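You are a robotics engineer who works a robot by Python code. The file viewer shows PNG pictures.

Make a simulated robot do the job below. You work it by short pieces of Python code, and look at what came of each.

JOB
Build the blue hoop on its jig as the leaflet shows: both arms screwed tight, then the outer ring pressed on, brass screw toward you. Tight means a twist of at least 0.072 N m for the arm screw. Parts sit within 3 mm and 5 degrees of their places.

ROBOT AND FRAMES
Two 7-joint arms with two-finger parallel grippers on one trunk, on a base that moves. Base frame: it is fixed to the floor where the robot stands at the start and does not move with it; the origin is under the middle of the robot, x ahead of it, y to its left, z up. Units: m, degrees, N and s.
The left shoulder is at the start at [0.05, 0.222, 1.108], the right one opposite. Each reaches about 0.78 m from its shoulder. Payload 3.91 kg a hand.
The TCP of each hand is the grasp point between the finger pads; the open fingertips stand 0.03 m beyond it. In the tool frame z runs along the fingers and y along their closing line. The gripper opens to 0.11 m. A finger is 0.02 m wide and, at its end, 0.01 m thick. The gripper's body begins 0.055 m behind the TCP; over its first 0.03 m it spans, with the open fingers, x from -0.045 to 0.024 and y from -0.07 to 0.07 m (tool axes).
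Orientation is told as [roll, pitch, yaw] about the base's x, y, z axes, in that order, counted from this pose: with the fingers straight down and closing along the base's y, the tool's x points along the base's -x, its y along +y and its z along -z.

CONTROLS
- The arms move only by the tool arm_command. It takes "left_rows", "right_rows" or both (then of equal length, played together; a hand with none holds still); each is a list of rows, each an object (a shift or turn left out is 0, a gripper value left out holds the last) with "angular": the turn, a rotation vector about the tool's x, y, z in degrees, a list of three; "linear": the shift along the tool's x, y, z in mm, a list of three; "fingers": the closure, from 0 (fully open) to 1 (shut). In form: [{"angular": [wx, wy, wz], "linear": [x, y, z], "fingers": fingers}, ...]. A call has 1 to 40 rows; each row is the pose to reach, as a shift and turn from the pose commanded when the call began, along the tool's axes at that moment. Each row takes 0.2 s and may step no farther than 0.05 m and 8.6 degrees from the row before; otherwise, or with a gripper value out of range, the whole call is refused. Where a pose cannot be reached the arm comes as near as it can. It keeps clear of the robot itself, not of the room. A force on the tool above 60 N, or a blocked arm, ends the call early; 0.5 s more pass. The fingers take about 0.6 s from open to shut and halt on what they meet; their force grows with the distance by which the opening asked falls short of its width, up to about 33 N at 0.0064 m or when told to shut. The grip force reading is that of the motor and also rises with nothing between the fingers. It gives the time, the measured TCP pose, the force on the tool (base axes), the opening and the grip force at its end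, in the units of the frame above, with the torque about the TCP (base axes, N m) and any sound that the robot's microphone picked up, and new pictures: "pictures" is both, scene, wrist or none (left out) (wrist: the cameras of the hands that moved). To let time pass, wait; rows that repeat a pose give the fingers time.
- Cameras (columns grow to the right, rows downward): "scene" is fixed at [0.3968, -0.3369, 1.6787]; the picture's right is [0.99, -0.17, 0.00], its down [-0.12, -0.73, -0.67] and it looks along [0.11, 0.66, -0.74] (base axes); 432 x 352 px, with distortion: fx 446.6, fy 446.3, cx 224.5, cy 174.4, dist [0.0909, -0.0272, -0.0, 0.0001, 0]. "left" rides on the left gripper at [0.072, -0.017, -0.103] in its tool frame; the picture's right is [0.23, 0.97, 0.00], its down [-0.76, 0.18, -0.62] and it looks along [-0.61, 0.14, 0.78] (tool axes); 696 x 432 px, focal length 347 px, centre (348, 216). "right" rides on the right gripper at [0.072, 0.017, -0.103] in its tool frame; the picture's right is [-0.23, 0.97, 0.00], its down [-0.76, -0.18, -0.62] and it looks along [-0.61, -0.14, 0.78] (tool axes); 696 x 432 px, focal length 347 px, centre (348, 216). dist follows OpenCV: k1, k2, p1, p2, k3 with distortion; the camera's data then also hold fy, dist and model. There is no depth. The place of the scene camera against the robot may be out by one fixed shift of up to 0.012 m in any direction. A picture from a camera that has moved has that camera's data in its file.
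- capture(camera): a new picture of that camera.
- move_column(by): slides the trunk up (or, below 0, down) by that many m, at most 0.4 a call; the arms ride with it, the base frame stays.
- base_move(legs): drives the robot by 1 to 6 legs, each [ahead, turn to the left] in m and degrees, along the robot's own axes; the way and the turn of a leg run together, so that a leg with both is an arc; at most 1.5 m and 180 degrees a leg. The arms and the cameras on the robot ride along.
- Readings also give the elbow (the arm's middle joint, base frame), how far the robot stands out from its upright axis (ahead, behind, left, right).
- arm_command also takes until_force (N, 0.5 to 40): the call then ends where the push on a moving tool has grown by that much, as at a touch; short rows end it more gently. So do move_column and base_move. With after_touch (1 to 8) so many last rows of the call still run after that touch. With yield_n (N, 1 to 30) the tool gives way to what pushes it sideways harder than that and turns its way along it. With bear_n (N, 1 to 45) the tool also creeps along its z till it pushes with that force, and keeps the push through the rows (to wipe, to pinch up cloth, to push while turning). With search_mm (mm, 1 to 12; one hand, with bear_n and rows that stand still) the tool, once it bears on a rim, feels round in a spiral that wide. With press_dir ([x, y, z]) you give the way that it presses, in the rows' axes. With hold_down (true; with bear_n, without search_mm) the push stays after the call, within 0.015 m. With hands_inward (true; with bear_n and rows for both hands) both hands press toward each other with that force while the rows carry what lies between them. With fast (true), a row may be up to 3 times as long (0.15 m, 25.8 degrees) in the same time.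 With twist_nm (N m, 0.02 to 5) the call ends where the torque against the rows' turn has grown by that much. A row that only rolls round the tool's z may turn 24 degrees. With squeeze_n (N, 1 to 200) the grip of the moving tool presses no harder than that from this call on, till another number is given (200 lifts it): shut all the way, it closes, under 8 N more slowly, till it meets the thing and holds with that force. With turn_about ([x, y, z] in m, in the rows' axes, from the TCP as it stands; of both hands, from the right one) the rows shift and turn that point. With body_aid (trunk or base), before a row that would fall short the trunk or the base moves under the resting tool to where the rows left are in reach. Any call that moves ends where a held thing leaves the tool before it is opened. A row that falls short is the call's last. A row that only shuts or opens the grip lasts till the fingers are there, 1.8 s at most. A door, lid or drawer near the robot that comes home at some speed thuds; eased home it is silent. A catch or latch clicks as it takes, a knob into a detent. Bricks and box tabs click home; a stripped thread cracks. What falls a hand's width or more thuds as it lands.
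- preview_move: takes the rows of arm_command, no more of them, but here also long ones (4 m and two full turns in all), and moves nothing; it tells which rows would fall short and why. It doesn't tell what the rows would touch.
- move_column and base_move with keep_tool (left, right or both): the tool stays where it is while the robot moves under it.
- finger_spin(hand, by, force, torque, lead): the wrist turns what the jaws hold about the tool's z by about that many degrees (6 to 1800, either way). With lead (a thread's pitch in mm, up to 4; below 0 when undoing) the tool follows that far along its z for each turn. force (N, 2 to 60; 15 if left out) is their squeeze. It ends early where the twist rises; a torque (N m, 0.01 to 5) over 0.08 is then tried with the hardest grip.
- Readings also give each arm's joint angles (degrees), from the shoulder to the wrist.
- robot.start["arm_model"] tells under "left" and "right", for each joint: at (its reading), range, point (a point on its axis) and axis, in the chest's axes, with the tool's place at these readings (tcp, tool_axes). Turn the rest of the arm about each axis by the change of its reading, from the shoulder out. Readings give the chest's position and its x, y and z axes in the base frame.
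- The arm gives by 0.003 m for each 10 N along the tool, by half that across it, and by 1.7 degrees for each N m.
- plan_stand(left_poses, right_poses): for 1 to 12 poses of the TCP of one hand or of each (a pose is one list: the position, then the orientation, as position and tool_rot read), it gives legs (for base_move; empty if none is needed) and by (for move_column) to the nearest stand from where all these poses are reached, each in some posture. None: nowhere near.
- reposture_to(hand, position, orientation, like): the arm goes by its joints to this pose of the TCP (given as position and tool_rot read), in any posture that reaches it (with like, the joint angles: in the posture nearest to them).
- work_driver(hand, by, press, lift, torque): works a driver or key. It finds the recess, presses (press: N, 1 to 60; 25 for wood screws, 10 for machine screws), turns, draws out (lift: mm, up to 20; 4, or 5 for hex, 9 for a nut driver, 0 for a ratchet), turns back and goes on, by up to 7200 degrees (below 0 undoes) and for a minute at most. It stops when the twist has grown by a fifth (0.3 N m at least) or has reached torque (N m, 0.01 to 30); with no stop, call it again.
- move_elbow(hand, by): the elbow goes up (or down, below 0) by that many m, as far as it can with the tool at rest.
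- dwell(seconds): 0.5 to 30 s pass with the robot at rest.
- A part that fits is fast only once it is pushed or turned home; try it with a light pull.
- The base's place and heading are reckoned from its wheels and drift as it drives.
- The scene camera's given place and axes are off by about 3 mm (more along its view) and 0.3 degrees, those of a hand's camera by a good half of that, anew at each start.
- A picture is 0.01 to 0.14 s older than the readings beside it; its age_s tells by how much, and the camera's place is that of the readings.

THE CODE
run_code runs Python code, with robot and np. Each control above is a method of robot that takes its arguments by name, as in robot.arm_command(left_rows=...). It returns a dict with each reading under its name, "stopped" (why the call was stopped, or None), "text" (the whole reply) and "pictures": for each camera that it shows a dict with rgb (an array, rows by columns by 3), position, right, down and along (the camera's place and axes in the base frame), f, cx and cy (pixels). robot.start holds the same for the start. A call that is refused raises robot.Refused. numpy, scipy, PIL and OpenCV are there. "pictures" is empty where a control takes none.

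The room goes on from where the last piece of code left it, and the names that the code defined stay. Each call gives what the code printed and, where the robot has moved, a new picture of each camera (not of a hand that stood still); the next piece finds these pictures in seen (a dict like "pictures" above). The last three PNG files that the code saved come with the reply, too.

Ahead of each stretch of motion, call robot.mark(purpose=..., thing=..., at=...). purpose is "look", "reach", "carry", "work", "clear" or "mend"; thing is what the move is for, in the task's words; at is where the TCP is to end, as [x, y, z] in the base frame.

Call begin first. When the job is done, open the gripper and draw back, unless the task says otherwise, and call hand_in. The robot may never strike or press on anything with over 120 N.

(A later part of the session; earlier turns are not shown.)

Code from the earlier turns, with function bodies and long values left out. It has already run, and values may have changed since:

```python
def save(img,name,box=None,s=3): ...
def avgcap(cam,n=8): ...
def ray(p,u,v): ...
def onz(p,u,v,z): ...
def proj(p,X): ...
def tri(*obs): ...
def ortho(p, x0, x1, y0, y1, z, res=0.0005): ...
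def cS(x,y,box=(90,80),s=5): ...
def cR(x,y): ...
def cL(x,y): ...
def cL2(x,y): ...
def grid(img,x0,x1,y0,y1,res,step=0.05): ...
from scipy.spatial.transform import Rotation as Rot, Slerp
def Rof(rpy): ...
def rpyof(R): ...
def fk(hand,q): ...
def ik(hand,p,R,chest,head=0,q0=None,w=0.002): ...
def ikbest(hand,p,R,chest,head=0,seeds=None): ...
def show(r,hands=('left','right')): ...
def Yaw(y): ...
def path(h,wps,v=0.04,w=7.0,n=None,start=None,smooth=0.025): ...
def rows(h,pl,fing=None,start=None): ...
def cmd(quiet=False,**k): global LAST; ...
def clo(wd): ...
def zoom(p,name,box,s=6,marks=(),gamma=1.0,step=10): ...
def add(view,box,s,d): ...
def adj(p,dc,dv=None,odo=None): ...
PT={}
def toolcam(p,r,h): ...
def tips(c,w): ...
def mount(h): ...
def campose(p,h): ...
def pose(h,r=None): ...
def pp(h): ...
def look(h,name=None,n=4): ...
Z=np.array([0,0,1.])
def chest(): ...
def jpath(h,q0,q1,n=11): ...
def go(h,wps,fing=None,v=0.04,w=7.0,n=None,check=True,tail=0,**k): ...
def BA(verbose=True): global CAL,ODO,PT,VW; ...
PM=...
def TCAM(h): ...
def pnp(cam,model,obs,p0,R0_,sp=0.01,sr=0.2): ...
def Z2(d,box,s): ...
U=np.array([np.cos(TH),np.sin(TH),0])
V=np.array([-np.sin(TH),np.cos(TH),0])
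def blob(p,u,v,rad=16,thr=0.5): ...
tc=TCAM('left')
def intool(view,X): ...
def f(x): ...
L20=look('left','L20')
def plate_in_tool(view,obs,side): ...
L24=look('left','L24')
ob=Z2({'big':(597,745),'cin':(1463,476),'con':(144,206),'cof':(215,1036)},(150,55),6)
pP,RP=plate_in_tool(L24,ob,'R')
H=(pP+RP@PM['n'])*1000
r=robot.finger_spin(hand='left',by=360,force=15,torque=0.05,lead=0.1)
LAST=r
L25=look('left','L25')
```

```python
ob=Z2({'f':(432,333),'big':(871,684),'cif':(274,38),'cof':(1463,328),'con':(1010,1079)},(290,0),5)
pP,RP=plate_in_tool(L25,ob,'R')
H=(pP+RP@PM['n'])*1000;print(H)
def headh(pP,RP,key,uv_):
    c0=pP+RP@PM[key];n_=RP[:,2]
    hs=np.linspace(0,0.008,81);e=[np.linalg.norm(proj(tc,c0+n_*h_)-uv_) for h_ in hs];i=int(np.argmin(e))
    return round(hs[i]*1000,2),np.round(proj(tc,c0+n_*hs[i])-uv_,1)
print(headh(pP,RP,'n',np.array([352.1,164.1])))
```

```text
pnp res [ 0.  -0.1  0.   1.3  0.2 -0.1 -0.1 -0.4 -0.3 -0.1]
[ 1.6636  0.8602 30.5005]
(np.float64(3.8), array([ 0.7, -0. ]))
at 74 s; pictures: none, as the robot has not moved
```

```python
def spin(by,**k):
    global LAST
    r=robot.finger_spin(hand='left',by=by,**k);LAST=r;show(r,['left'])
    for ln in r['text'].split('\n'):
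        if not ln.startswith(('left_','right_','t:','trunk','robot x','stands','chest')) or 'left_mean' in ln: print('  >',ln)
    pp('left');return r
r=spin(1440,force=15,torque=0.11,lead=0.05)
L26=look('left','L26')
zoom(L26,'b.png',(320,120,380,190),16,[proj(tc,[0,0,z]) for z in(0.0267,0.035,0.04)],gamma=0.7)
```

```text
t 139.3 stopped None
left p [0.4244, 0.3903, 0.8702] rot [0.8, -2.5, 134.6] F [-11.6, -9.2, 3.5] T [-0.18, 0.24, 0.1] w 0.0532 gf 0.0 q [117.2, 71.7, -147.4, 127.4, 78.2, -62.5, -172.2]
  > left_mean force: [-9.11, -6.76, 2.91]
  > fingers rolled: 163.0
  > strokes: 6
left pose [0.4263 0.3894 0.8725] [  0.77  -2.47 134.69]
at 139 s; pictures: scene, left, b.png
```

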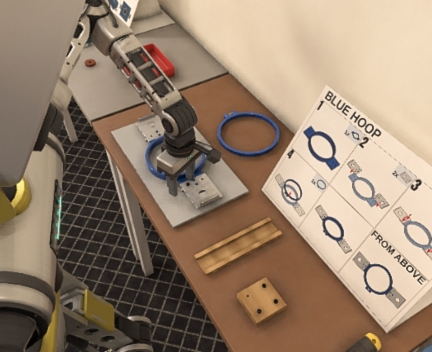

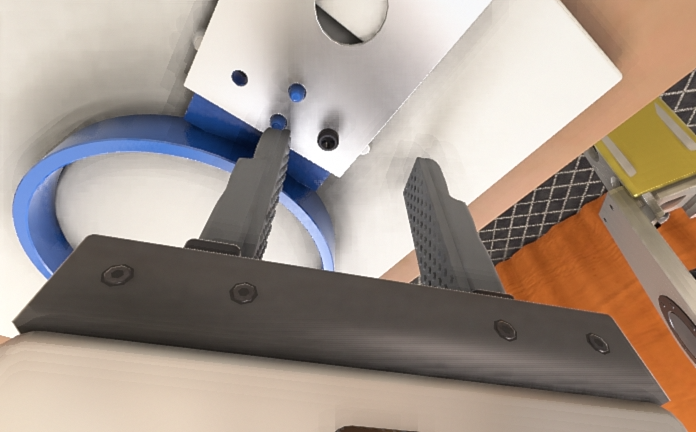

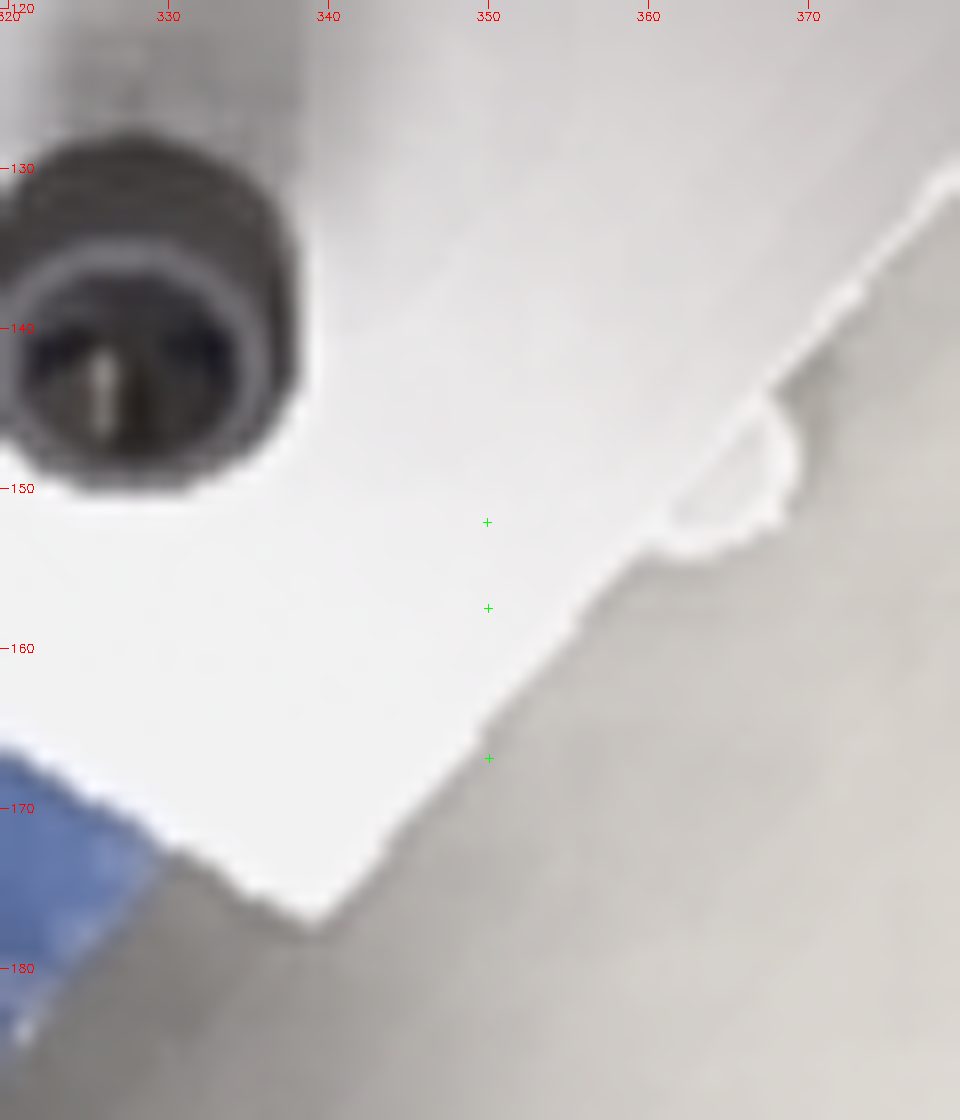

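```python
print(LAST['text'])
zoom(L26,'a.png',(170,0,470,230),5,[proj(L26,PT[k]+[0,0,0.002]) for k in('hRn','hRf','jRn','jRf')],step=20)
S3=avgcap('scene',4);zoom(S3,'b.png',(100,90,270,240),8,step=20)
print(robot.preview_move(left_rows=[{'linear':[0,0,0]}])['text'])
print(robot.preview_move(left_rows=[{'linear':[0,0,-5]},{'linear':[0,0,-12]},{'linear':[0,0,-15],'angular':[0,0,-20]}])['text'])
```

```text
t: 139.3
left_position: [0.4244, 0.3903, 0.8702]
left_tool_rot: [0.8, -2.5, 134.6]
left_force: [-11.6, -9.2, 3.5]
left_mean force: [-9.11, -6.76, 2.91]
left_wrist_torque: [-0.18, 0.24, 0.1]
left_width: 0.0532
left_gripper_force: 0.0
left_joint angles: [117.2, 71.7, -147.4, 127.4, 78.2, -62.5, -172.2]
left_elbow: [0.272, 0.5748, 1.2075]
right_position: [0.4976, -0.2415, 1.1698]
right_tool_rot: [-0.1, -32.9, 35.4]
right_force: [-0.1, 0.2, -0.2]
right_mean force: [-0.05, -0.05, 0.09]
right_wrist_torque: [0.04, 0.02, 0.0]
right_width: 0.1098
right_gripper_force: 0.0
right_joint angles: [39.7, 77.2, 2.0, 123.5, -78.4, 98.0, -172.2]
right_elbow: [0.2484, -0.4395, 1.1386]
trunk travel left (down, up): [-0.42, 0.063]
robot x, y, heading: [0.1332, 0.0744, 1.4]
stands out: [0.415, 0.293, 0.572, 0.582]
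chest position: [0.131, 0.07, 1.1754]
chest axes: [[0.9998, 0.0215, 0.0013], [-0.0215, 0.9998, 0.001], [-0.0013, -0.001, 1.0]]
fingers rolled: 163.0
strokes: 6
every row is in reach
left hand would fall short: row 2 (row 2: joint 3, 7 at its end (1 is at the shoulder); short by 0.008 m and 0.0 degrees; another posture of the arm reaches the last pose; with body_aid the robot looks for a place from which the rows are in reach)
at 139 s; pictures: scene, a.png, b.png
```

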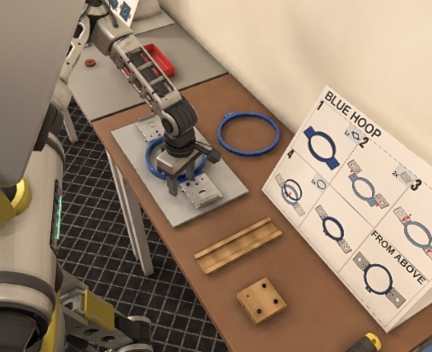

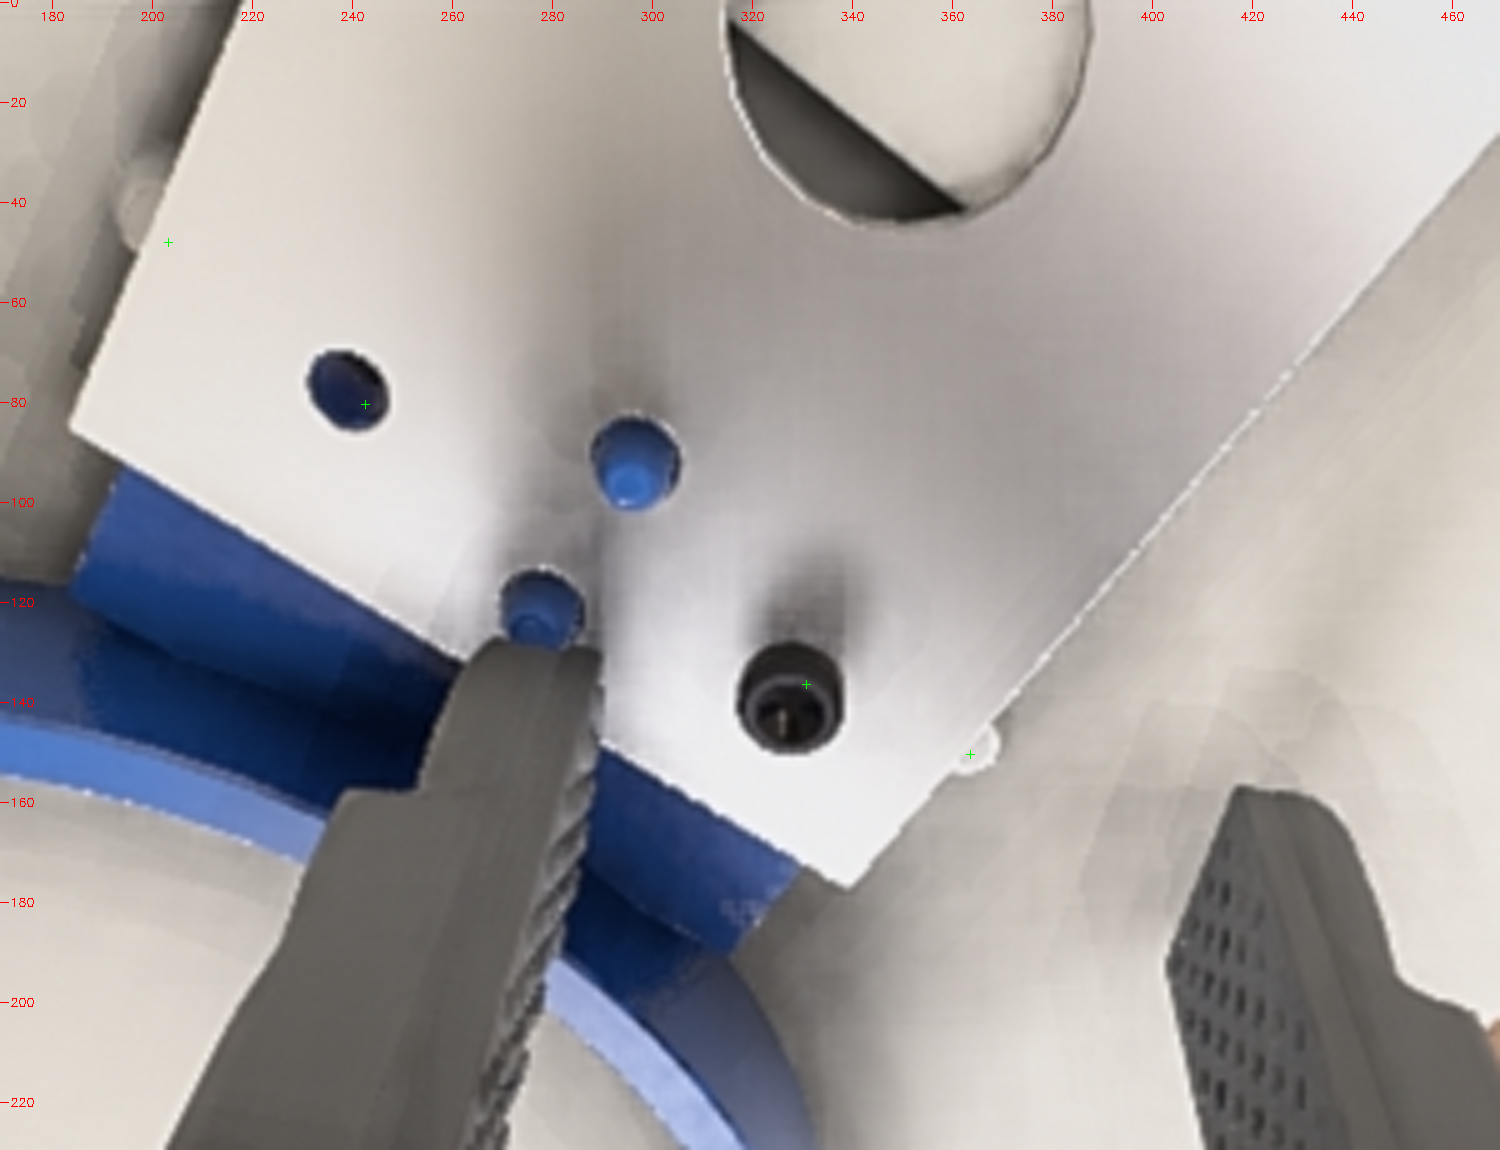

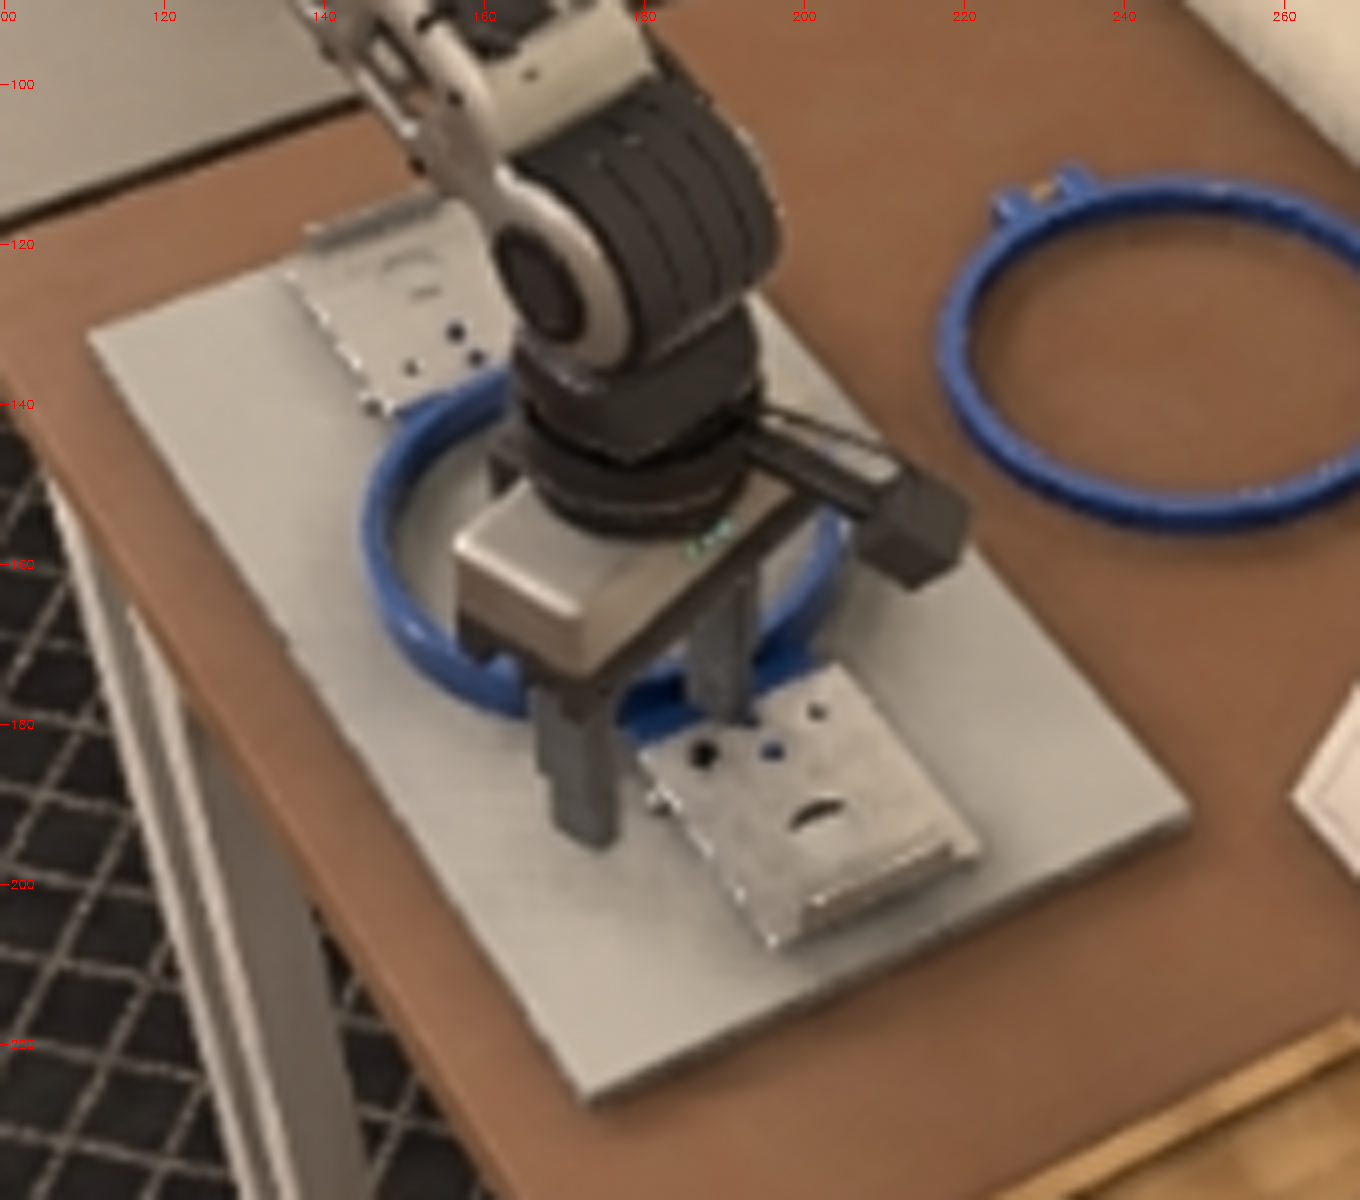

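```python
robot.mark(purpose='mend',thing='left hand off the inner ring',at=[0.439,0.391,0.876])
rw=[{'fingers':clo(0.036),'linear':[0,0,-1.5],'angular':[0,0,-2]},{'fingers':clo(0.036),'linear':[0,0,-4],'angular':[0,0,-5]}]
print(robot.preview_move(left_rows=rw)['text'])
r=cmd(left_rows=rw);pp('left')
L27=look('left','L27')
zoom(L27,'a.png',(170,0,470,230),5,[proj(L27,PT[k]+[0,0,0.002]) for k in('hRn','hRf','jRn','jRf')],step=20)
```

```text
every row is in reach
t 140.2 stopped None
left p [0.4321, 0.3942, 0.8734] rot [0.2, -2.1, 139.1] F [-0.6, -1.5, -1.9] T [-0.14, 0.09, -0.08] w 0.036 gf 0.0 q [113.6, 73.7, -142.5, 126.6, 77.3, -64.5, -169.2]
  > left joints allow a turn about the tool's z of: [0.0, -340.0]
left pose [0.4323 0.3943 0.8752] [  0.18  -2.06 139.1 ]
at 140 s; pictures: scene, left, a.png
```

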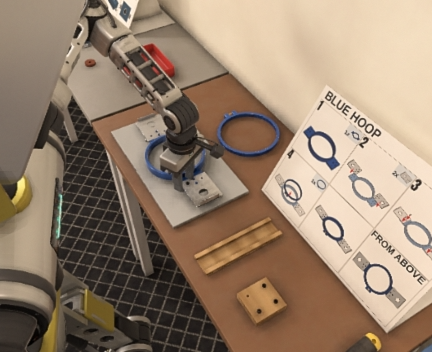

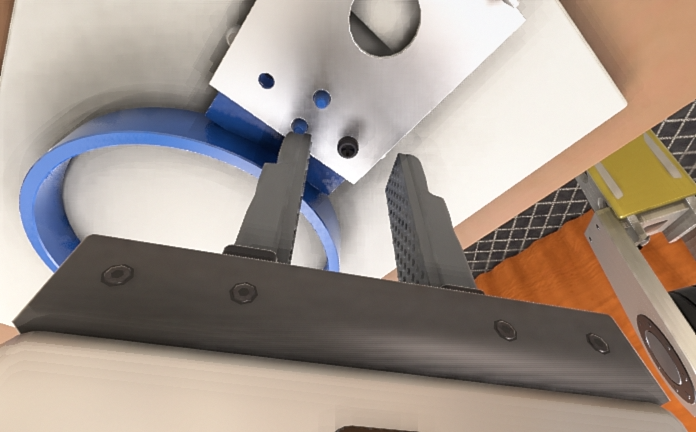

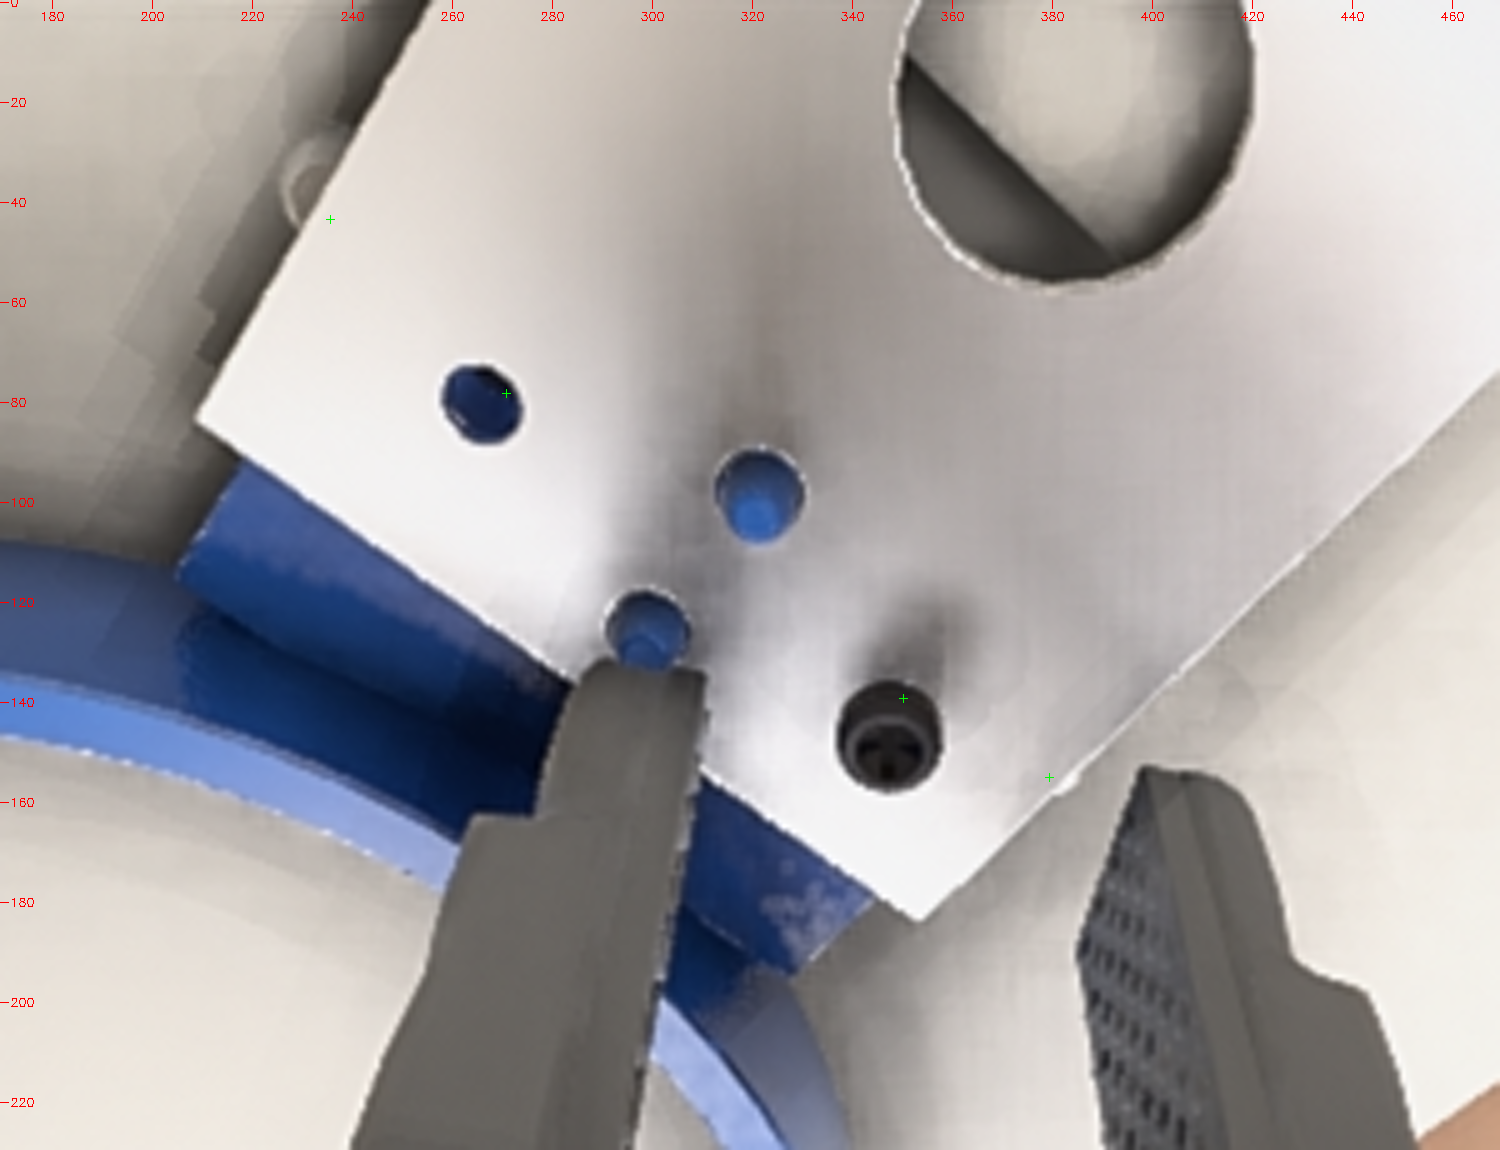

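```python
rw=[{'fingers':clo(0.02)},{'fingers':clo(0.02),'linear':[2,-0.5,-3],'angular':[0,0,-4]},{'fingers':clo(0.02),'linear':[5,-1.5,-6],'angular':[0,0,-12]}]
print(robot.preview_move(left_rows=rw)['text'])
r=cmd(left_rows=rw);pp('left')
L28=look('left','L28')
zoom(L28,'a.png',(200,0,560,230),5,[proj(L28,PT[k]+[0,0,0.002]) for k in('hRn','hRf')]+[proj(L28,PT[k]) for k in('jRn','jRf')],step=20)
S3=avgcap('scene',4);zoom(S3,'b.png',(100,90,270,240),8,step=20)
```

```text
every row is in reach
t 141.6 stopped None
left p [0.4375, 0.3931, 0.8796] rot [-0.7, -2.2, 151.3] F [0.8, 0.1, 0.3] T [-0.04, 0.0, 0.01] w 0.0203 gf 0.1 q [108.7, 74.2, -135.8, 126.1, 77.2, -67.1, -157.3]
  > left joints allow a turn about the tool's z of: [10.0, -330.0]
left pose [0.437  0.3939 0.881 ] [ -0.73  -2.27 151.26]
at 142 s; pictures: scene, left, a.png, b.png
```

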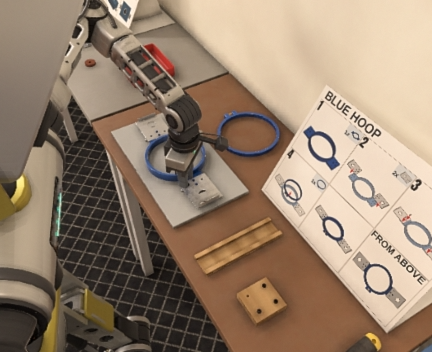

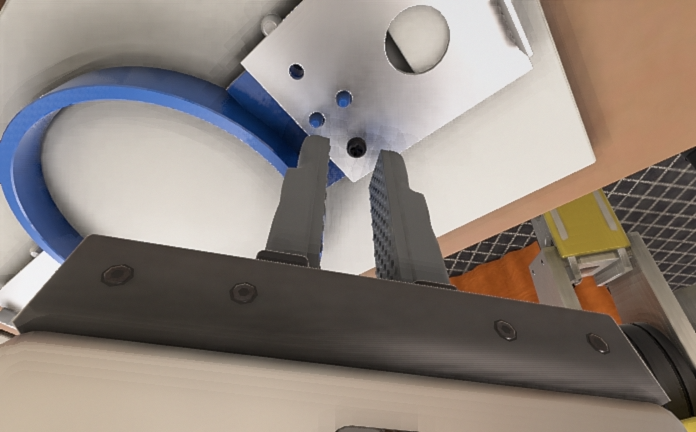

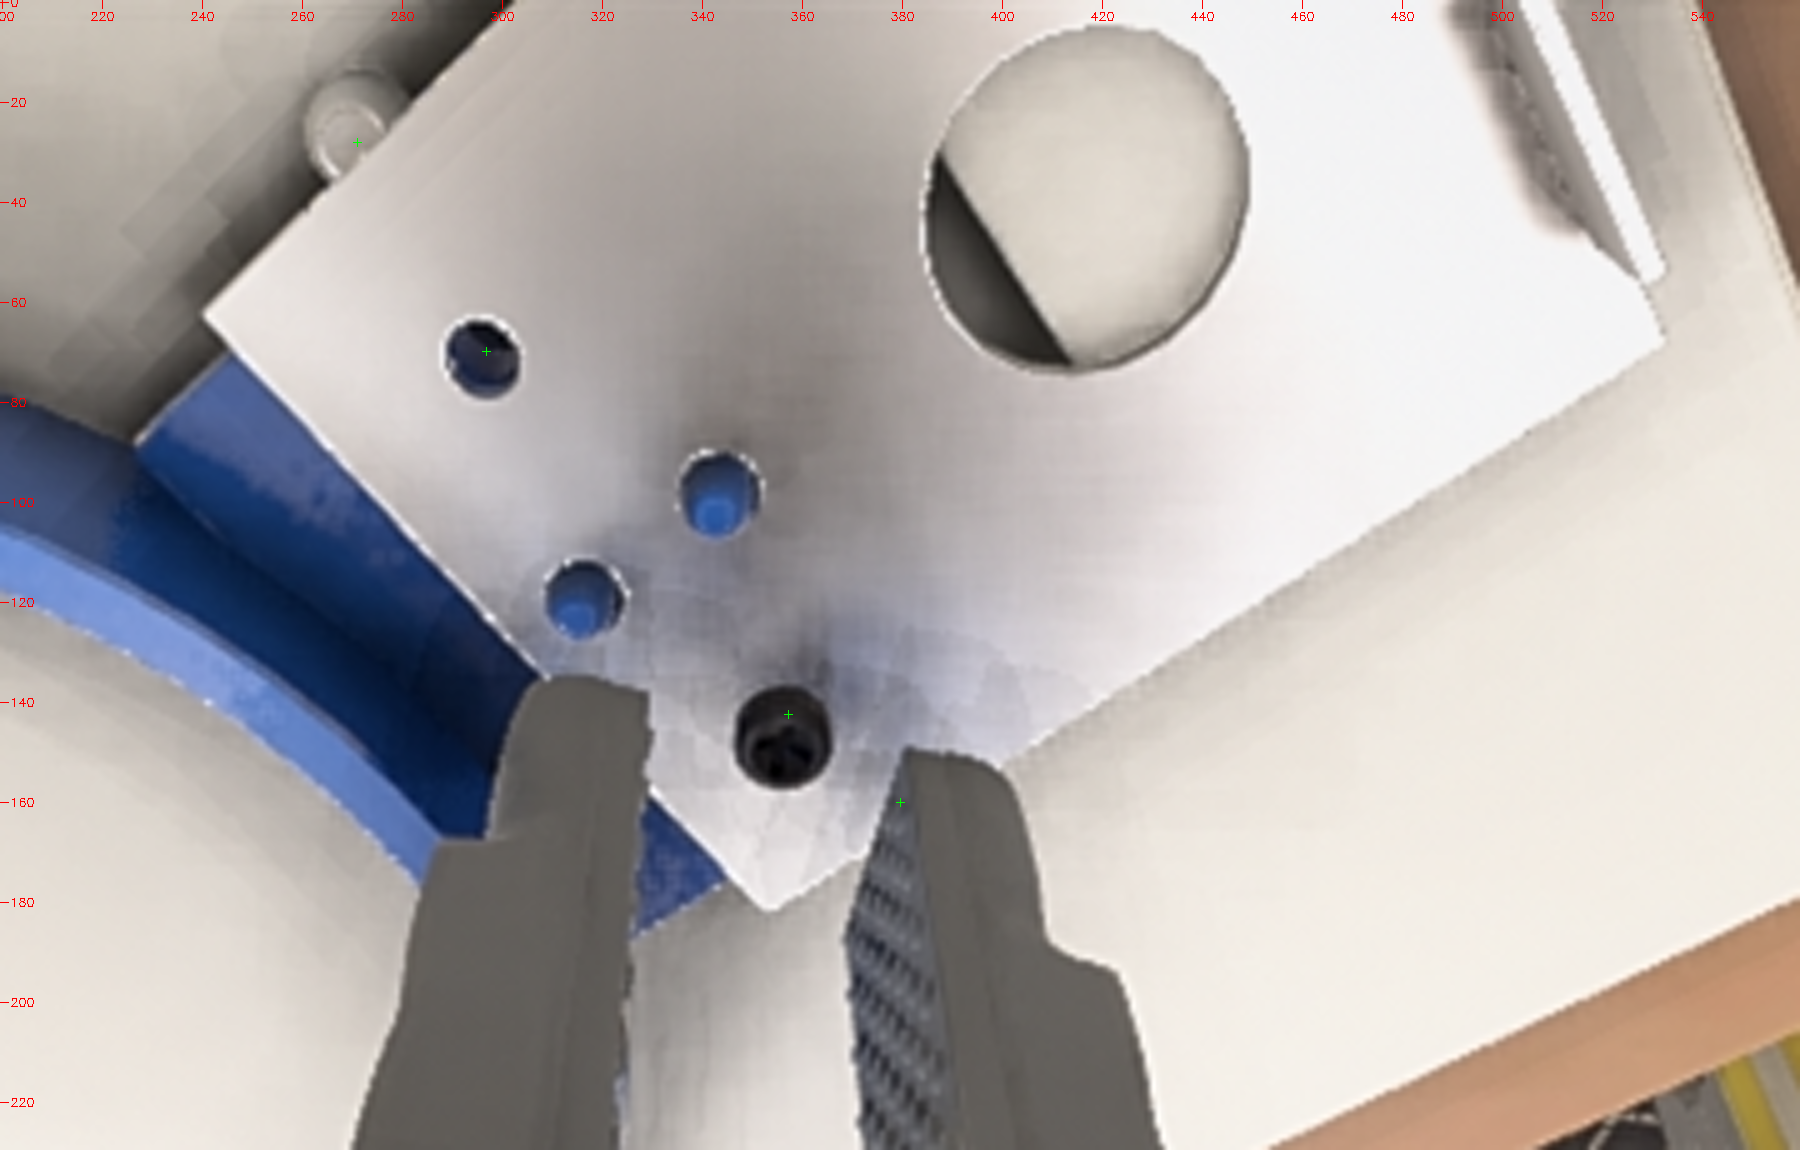

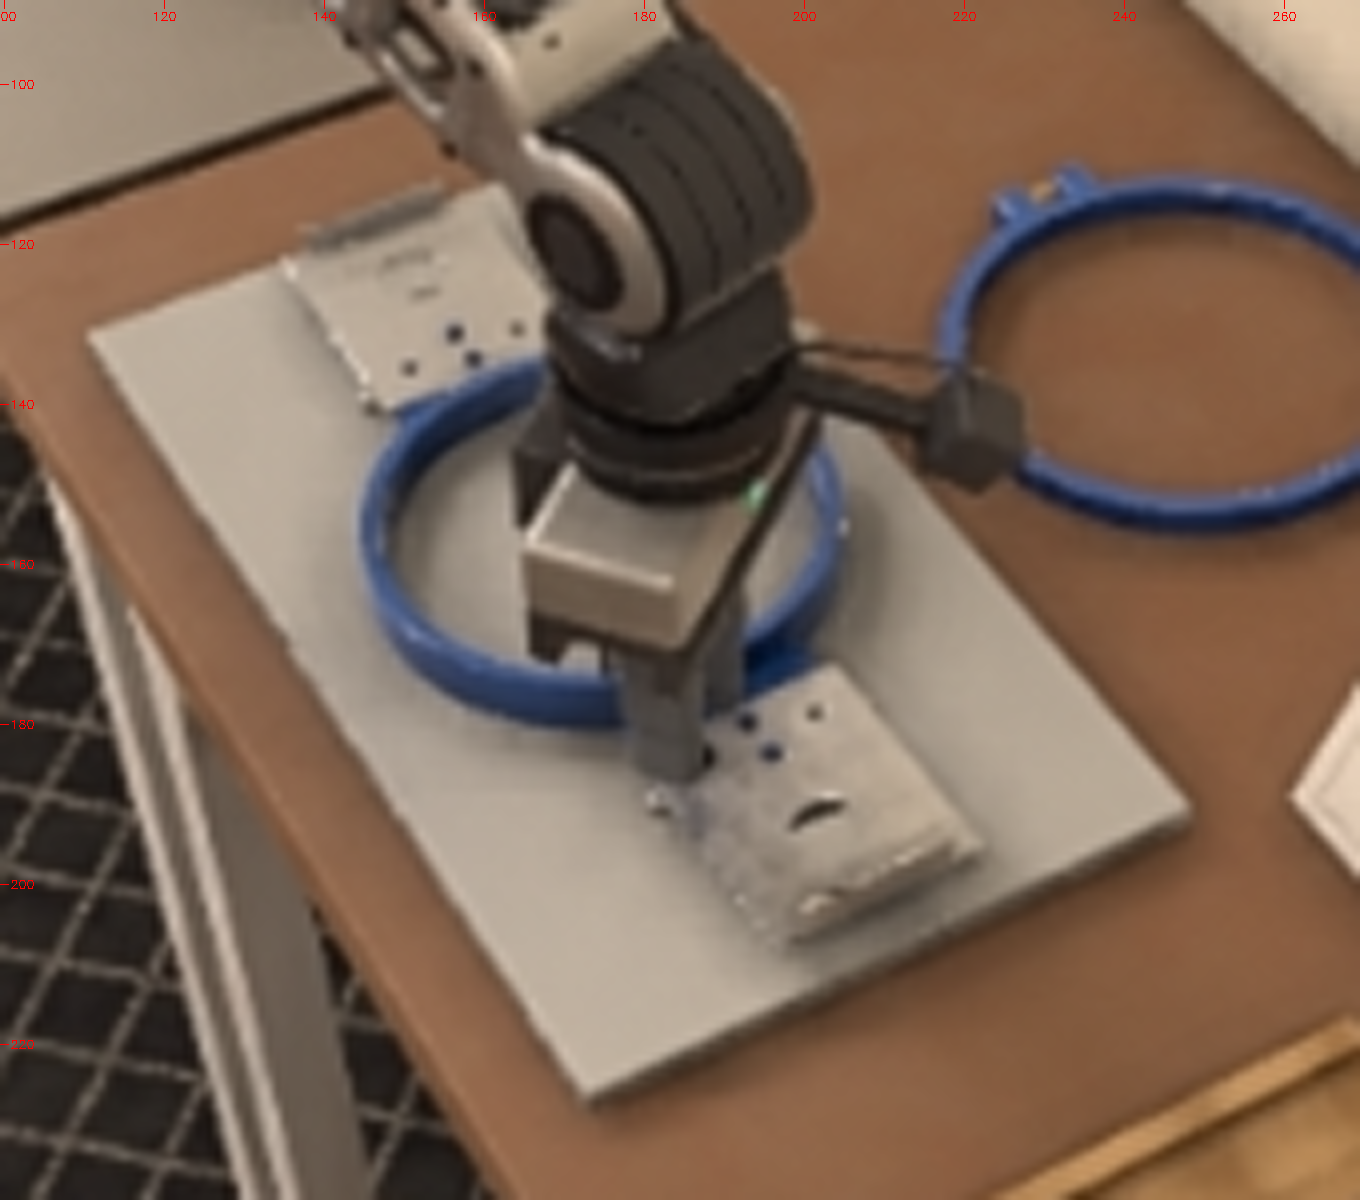

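```python
ob=Z2({'f':(483,358),'big':(1086,199),'cif':(203,315),'cin':(769,912),'con':(1666,341),'pi':(586,598),'po':(720,491)},(200,0),5)
pP,RP=plate_in_tool(L28,ob,'R')
H=(pP+RP@PM['n'])*1000;print(H)
b=blob(L28,356,147,14);print(b,headh(pP,RP,'n',np.array(b[:2])))
p,R=pose('left');print('plate world',p+R@pP,np.round(np.degrees(Rot.from_matrix(R@RP@np.array([U,V,Z])).as_rotvec()),2))
zoom(L28,'a.png',(300,85,385,170),14,[proj(tc,pP+RP@(np.array(PM[k])+[0,0,z])) for k in('pi','po','n') for z in(0,0.002,0.004)],gamma=0.6)
zoom(L20,'b.png',(630,215,696,265),16)
```

```text
pnp res [ 0.  -0.2  0.2  1.3 -0.2 -0.3  0.1  0.1 -0.1 -0.2 -0.1 -0.3  0.   0.1]
[ 5.6906  2.3474 39.7606]
(356.3303270339966, 146.67008113861084, 19.94120979309082, 21.22039222717285, 19.46015167236328) (np.float64(3.8), array([1.6, 0. ]))
plate world [0.4582 0.398  0.8411] [ 0.07 -0.02  1.05]
at 142 s; pictures: a.png, b.png
```

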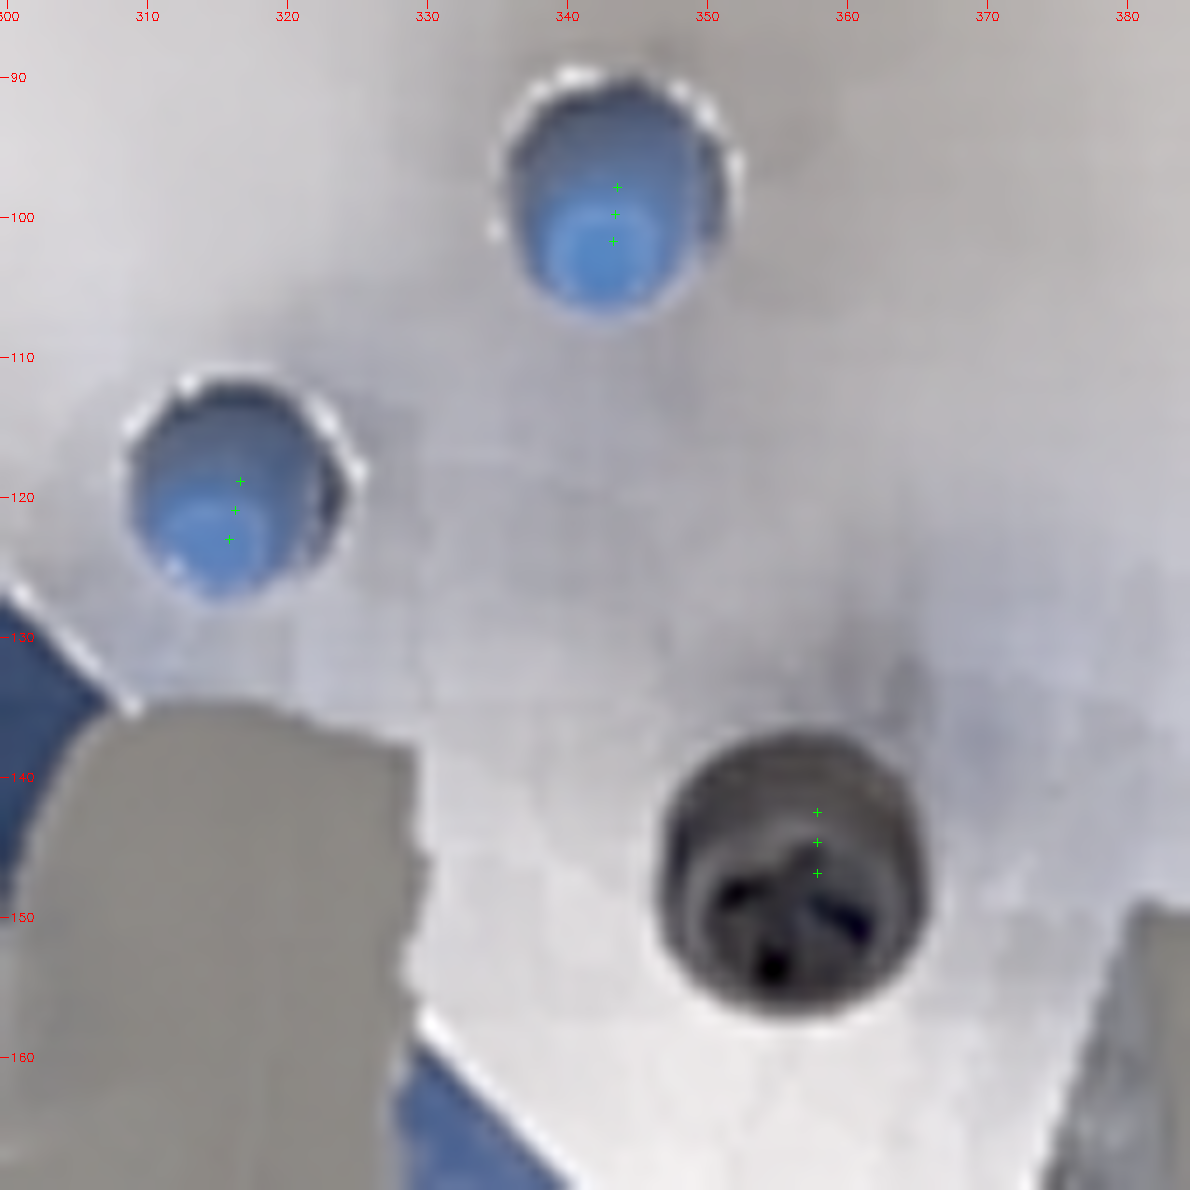

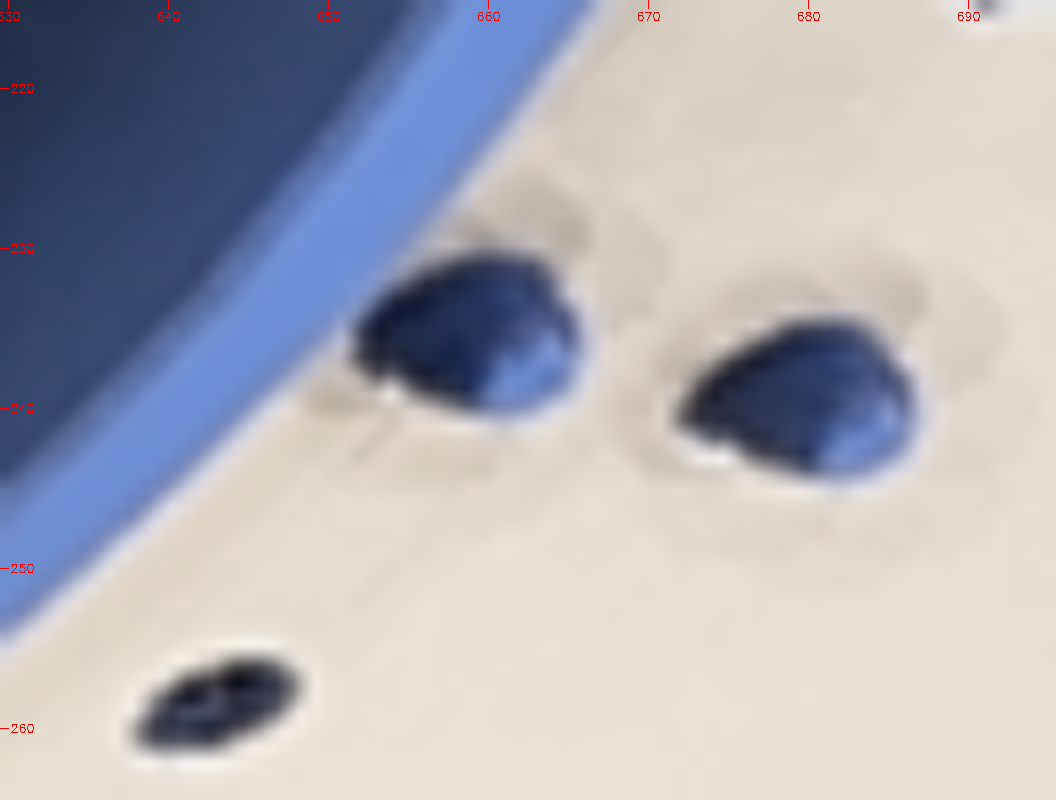

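```python
p,R=pose('left');st=(p,R)
W=p+R@(np.array([5.7,1.7,39.76])/1000);print(W)
tp=W+[0,0,0.039];y0=rpyof(R)[2]
pl=[((p+tp)/2,Slerp([0,1],Rot.from_matrix([R,Yaw(y0+12)]))(0.45).as_matrix()),(tp,Yaw(y0+12))]
ys=np.linspace(y0+12,60+360,13)[1:];pl+=[(tp,Yaw(y)) for y in ys]
rw=rows('left',pl,clo(0.016),start=st)
t=robot.preview_move(left_rows=rw)['text'];print(t)
robot.mark(purpose='mend',thing='left wrist unwound over the first screw',at=[float(x) for x in tp])
if 'every row' in t:
    r=cmd(left_rows=rw);pp('left')
    L29=look('left','L29')
    zoom(L29,'a.png',(150,40,510,280),5,[proj(L29,PT[k]+[0,0,0.002]) for k in('hRn','hRf')],step=20,gamma=1.3)
```

```text
[0.44   0.3909 0.8411]
left hand would fall short: row 10, 11, 12, 13, 14 (row 10: joint 3, 7 at its end (1 is at the shoulder); short by 0.0 m and 160.0 degrees; another posture of the arm reaches the last pose; with body_aid the robot looks for a place from which the rows are in reach)
at 142 s; pictures: scene
```

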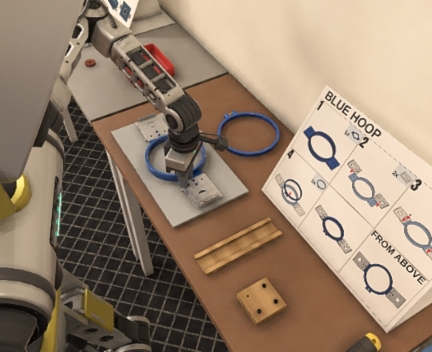

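```python
def rows(h,pl,fing=None,start=None):
    p0,R0_=start or pose(h);out=[];prev=np.zeros(3)
    for i,(p,R) in enumerate(pl):
        w=np.degrees(Rot.from_matrix(R0_.T@R).as_rotvec());n=np.linalg.norm(w)
        if n>1e-6:
            alt=w*(1-360/n)
            if np.linalg.norm(alt-prev)<np.linalg.norm(w-prev): w=alt
        prev=w
        d={'linear':[float(x) for x in R0_.T@(p-p0)*1000],'angular':[float(x) for x in w]}
        if fing is not None:
            f=fing[i] if hasattr(fing,'__len__') else fing
            if f is not None: d['fingers']=float(f)
        out.append(d)
    return out
rw=rows('left',pl,clo(0.016),start=st);print(np.round([x['angular'] for x in rw],1))
t=robot.preview_move(left_rows=rw)['text'];print(t)
if 'every row' in t:
    r=cmd(left_rows=rw);pp('left')
    L29=look('left','L29')
    zoom(L29,'a.png',(150,40,510,280),5,[proj(L29,PT[k]+[0,0,0.002]) for k in('hRn','hRf')],step=20,gamma=1.3)
```

```text
[[  -0.4    1.    -5.4]
 [  -1.     2.2  -12. ]
 [  -1.4    2.   -33.4]
 [  -1.8    1.7  -54.8]
 [  -2.1    1.4  -76.2]
 [  -2.5    1.1  -97.6]
 [  -2.8    0.6 -119. ]
 [  -3.1    0.1 -140.4]
 [  -3.4   -0.5 -161.7]
 [  -3.6   -1.3 -183.1]
 [  -3.8   -2.2 -204.5]
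 [  -3.9   -3.3 -225.9]
 [  -3.8   -4.8 -247.3]
 [  -3.6   -6.9 -268.6]]
every row is in reach
t 145.0 stopped None
left p [0.4402, 0.3908, 0.8798] rot [-0.1, 0.0, 59.9] F [0.7, 0.7, -1.7] T [-0.02, 0.02, 0.02] w 0.0166 gf 0.0 q [85.3, 78.5, -109.5, 126.2, 74.3, -71.2, 109.1]
  > left joints allow a turn about the tool's z of: [280.0, -60.0]
left pose [0.4406 0.3904 0.88  ] [-0.13 -0.05 59.88]
at 145 s; pictures: scene, left, a.png
```

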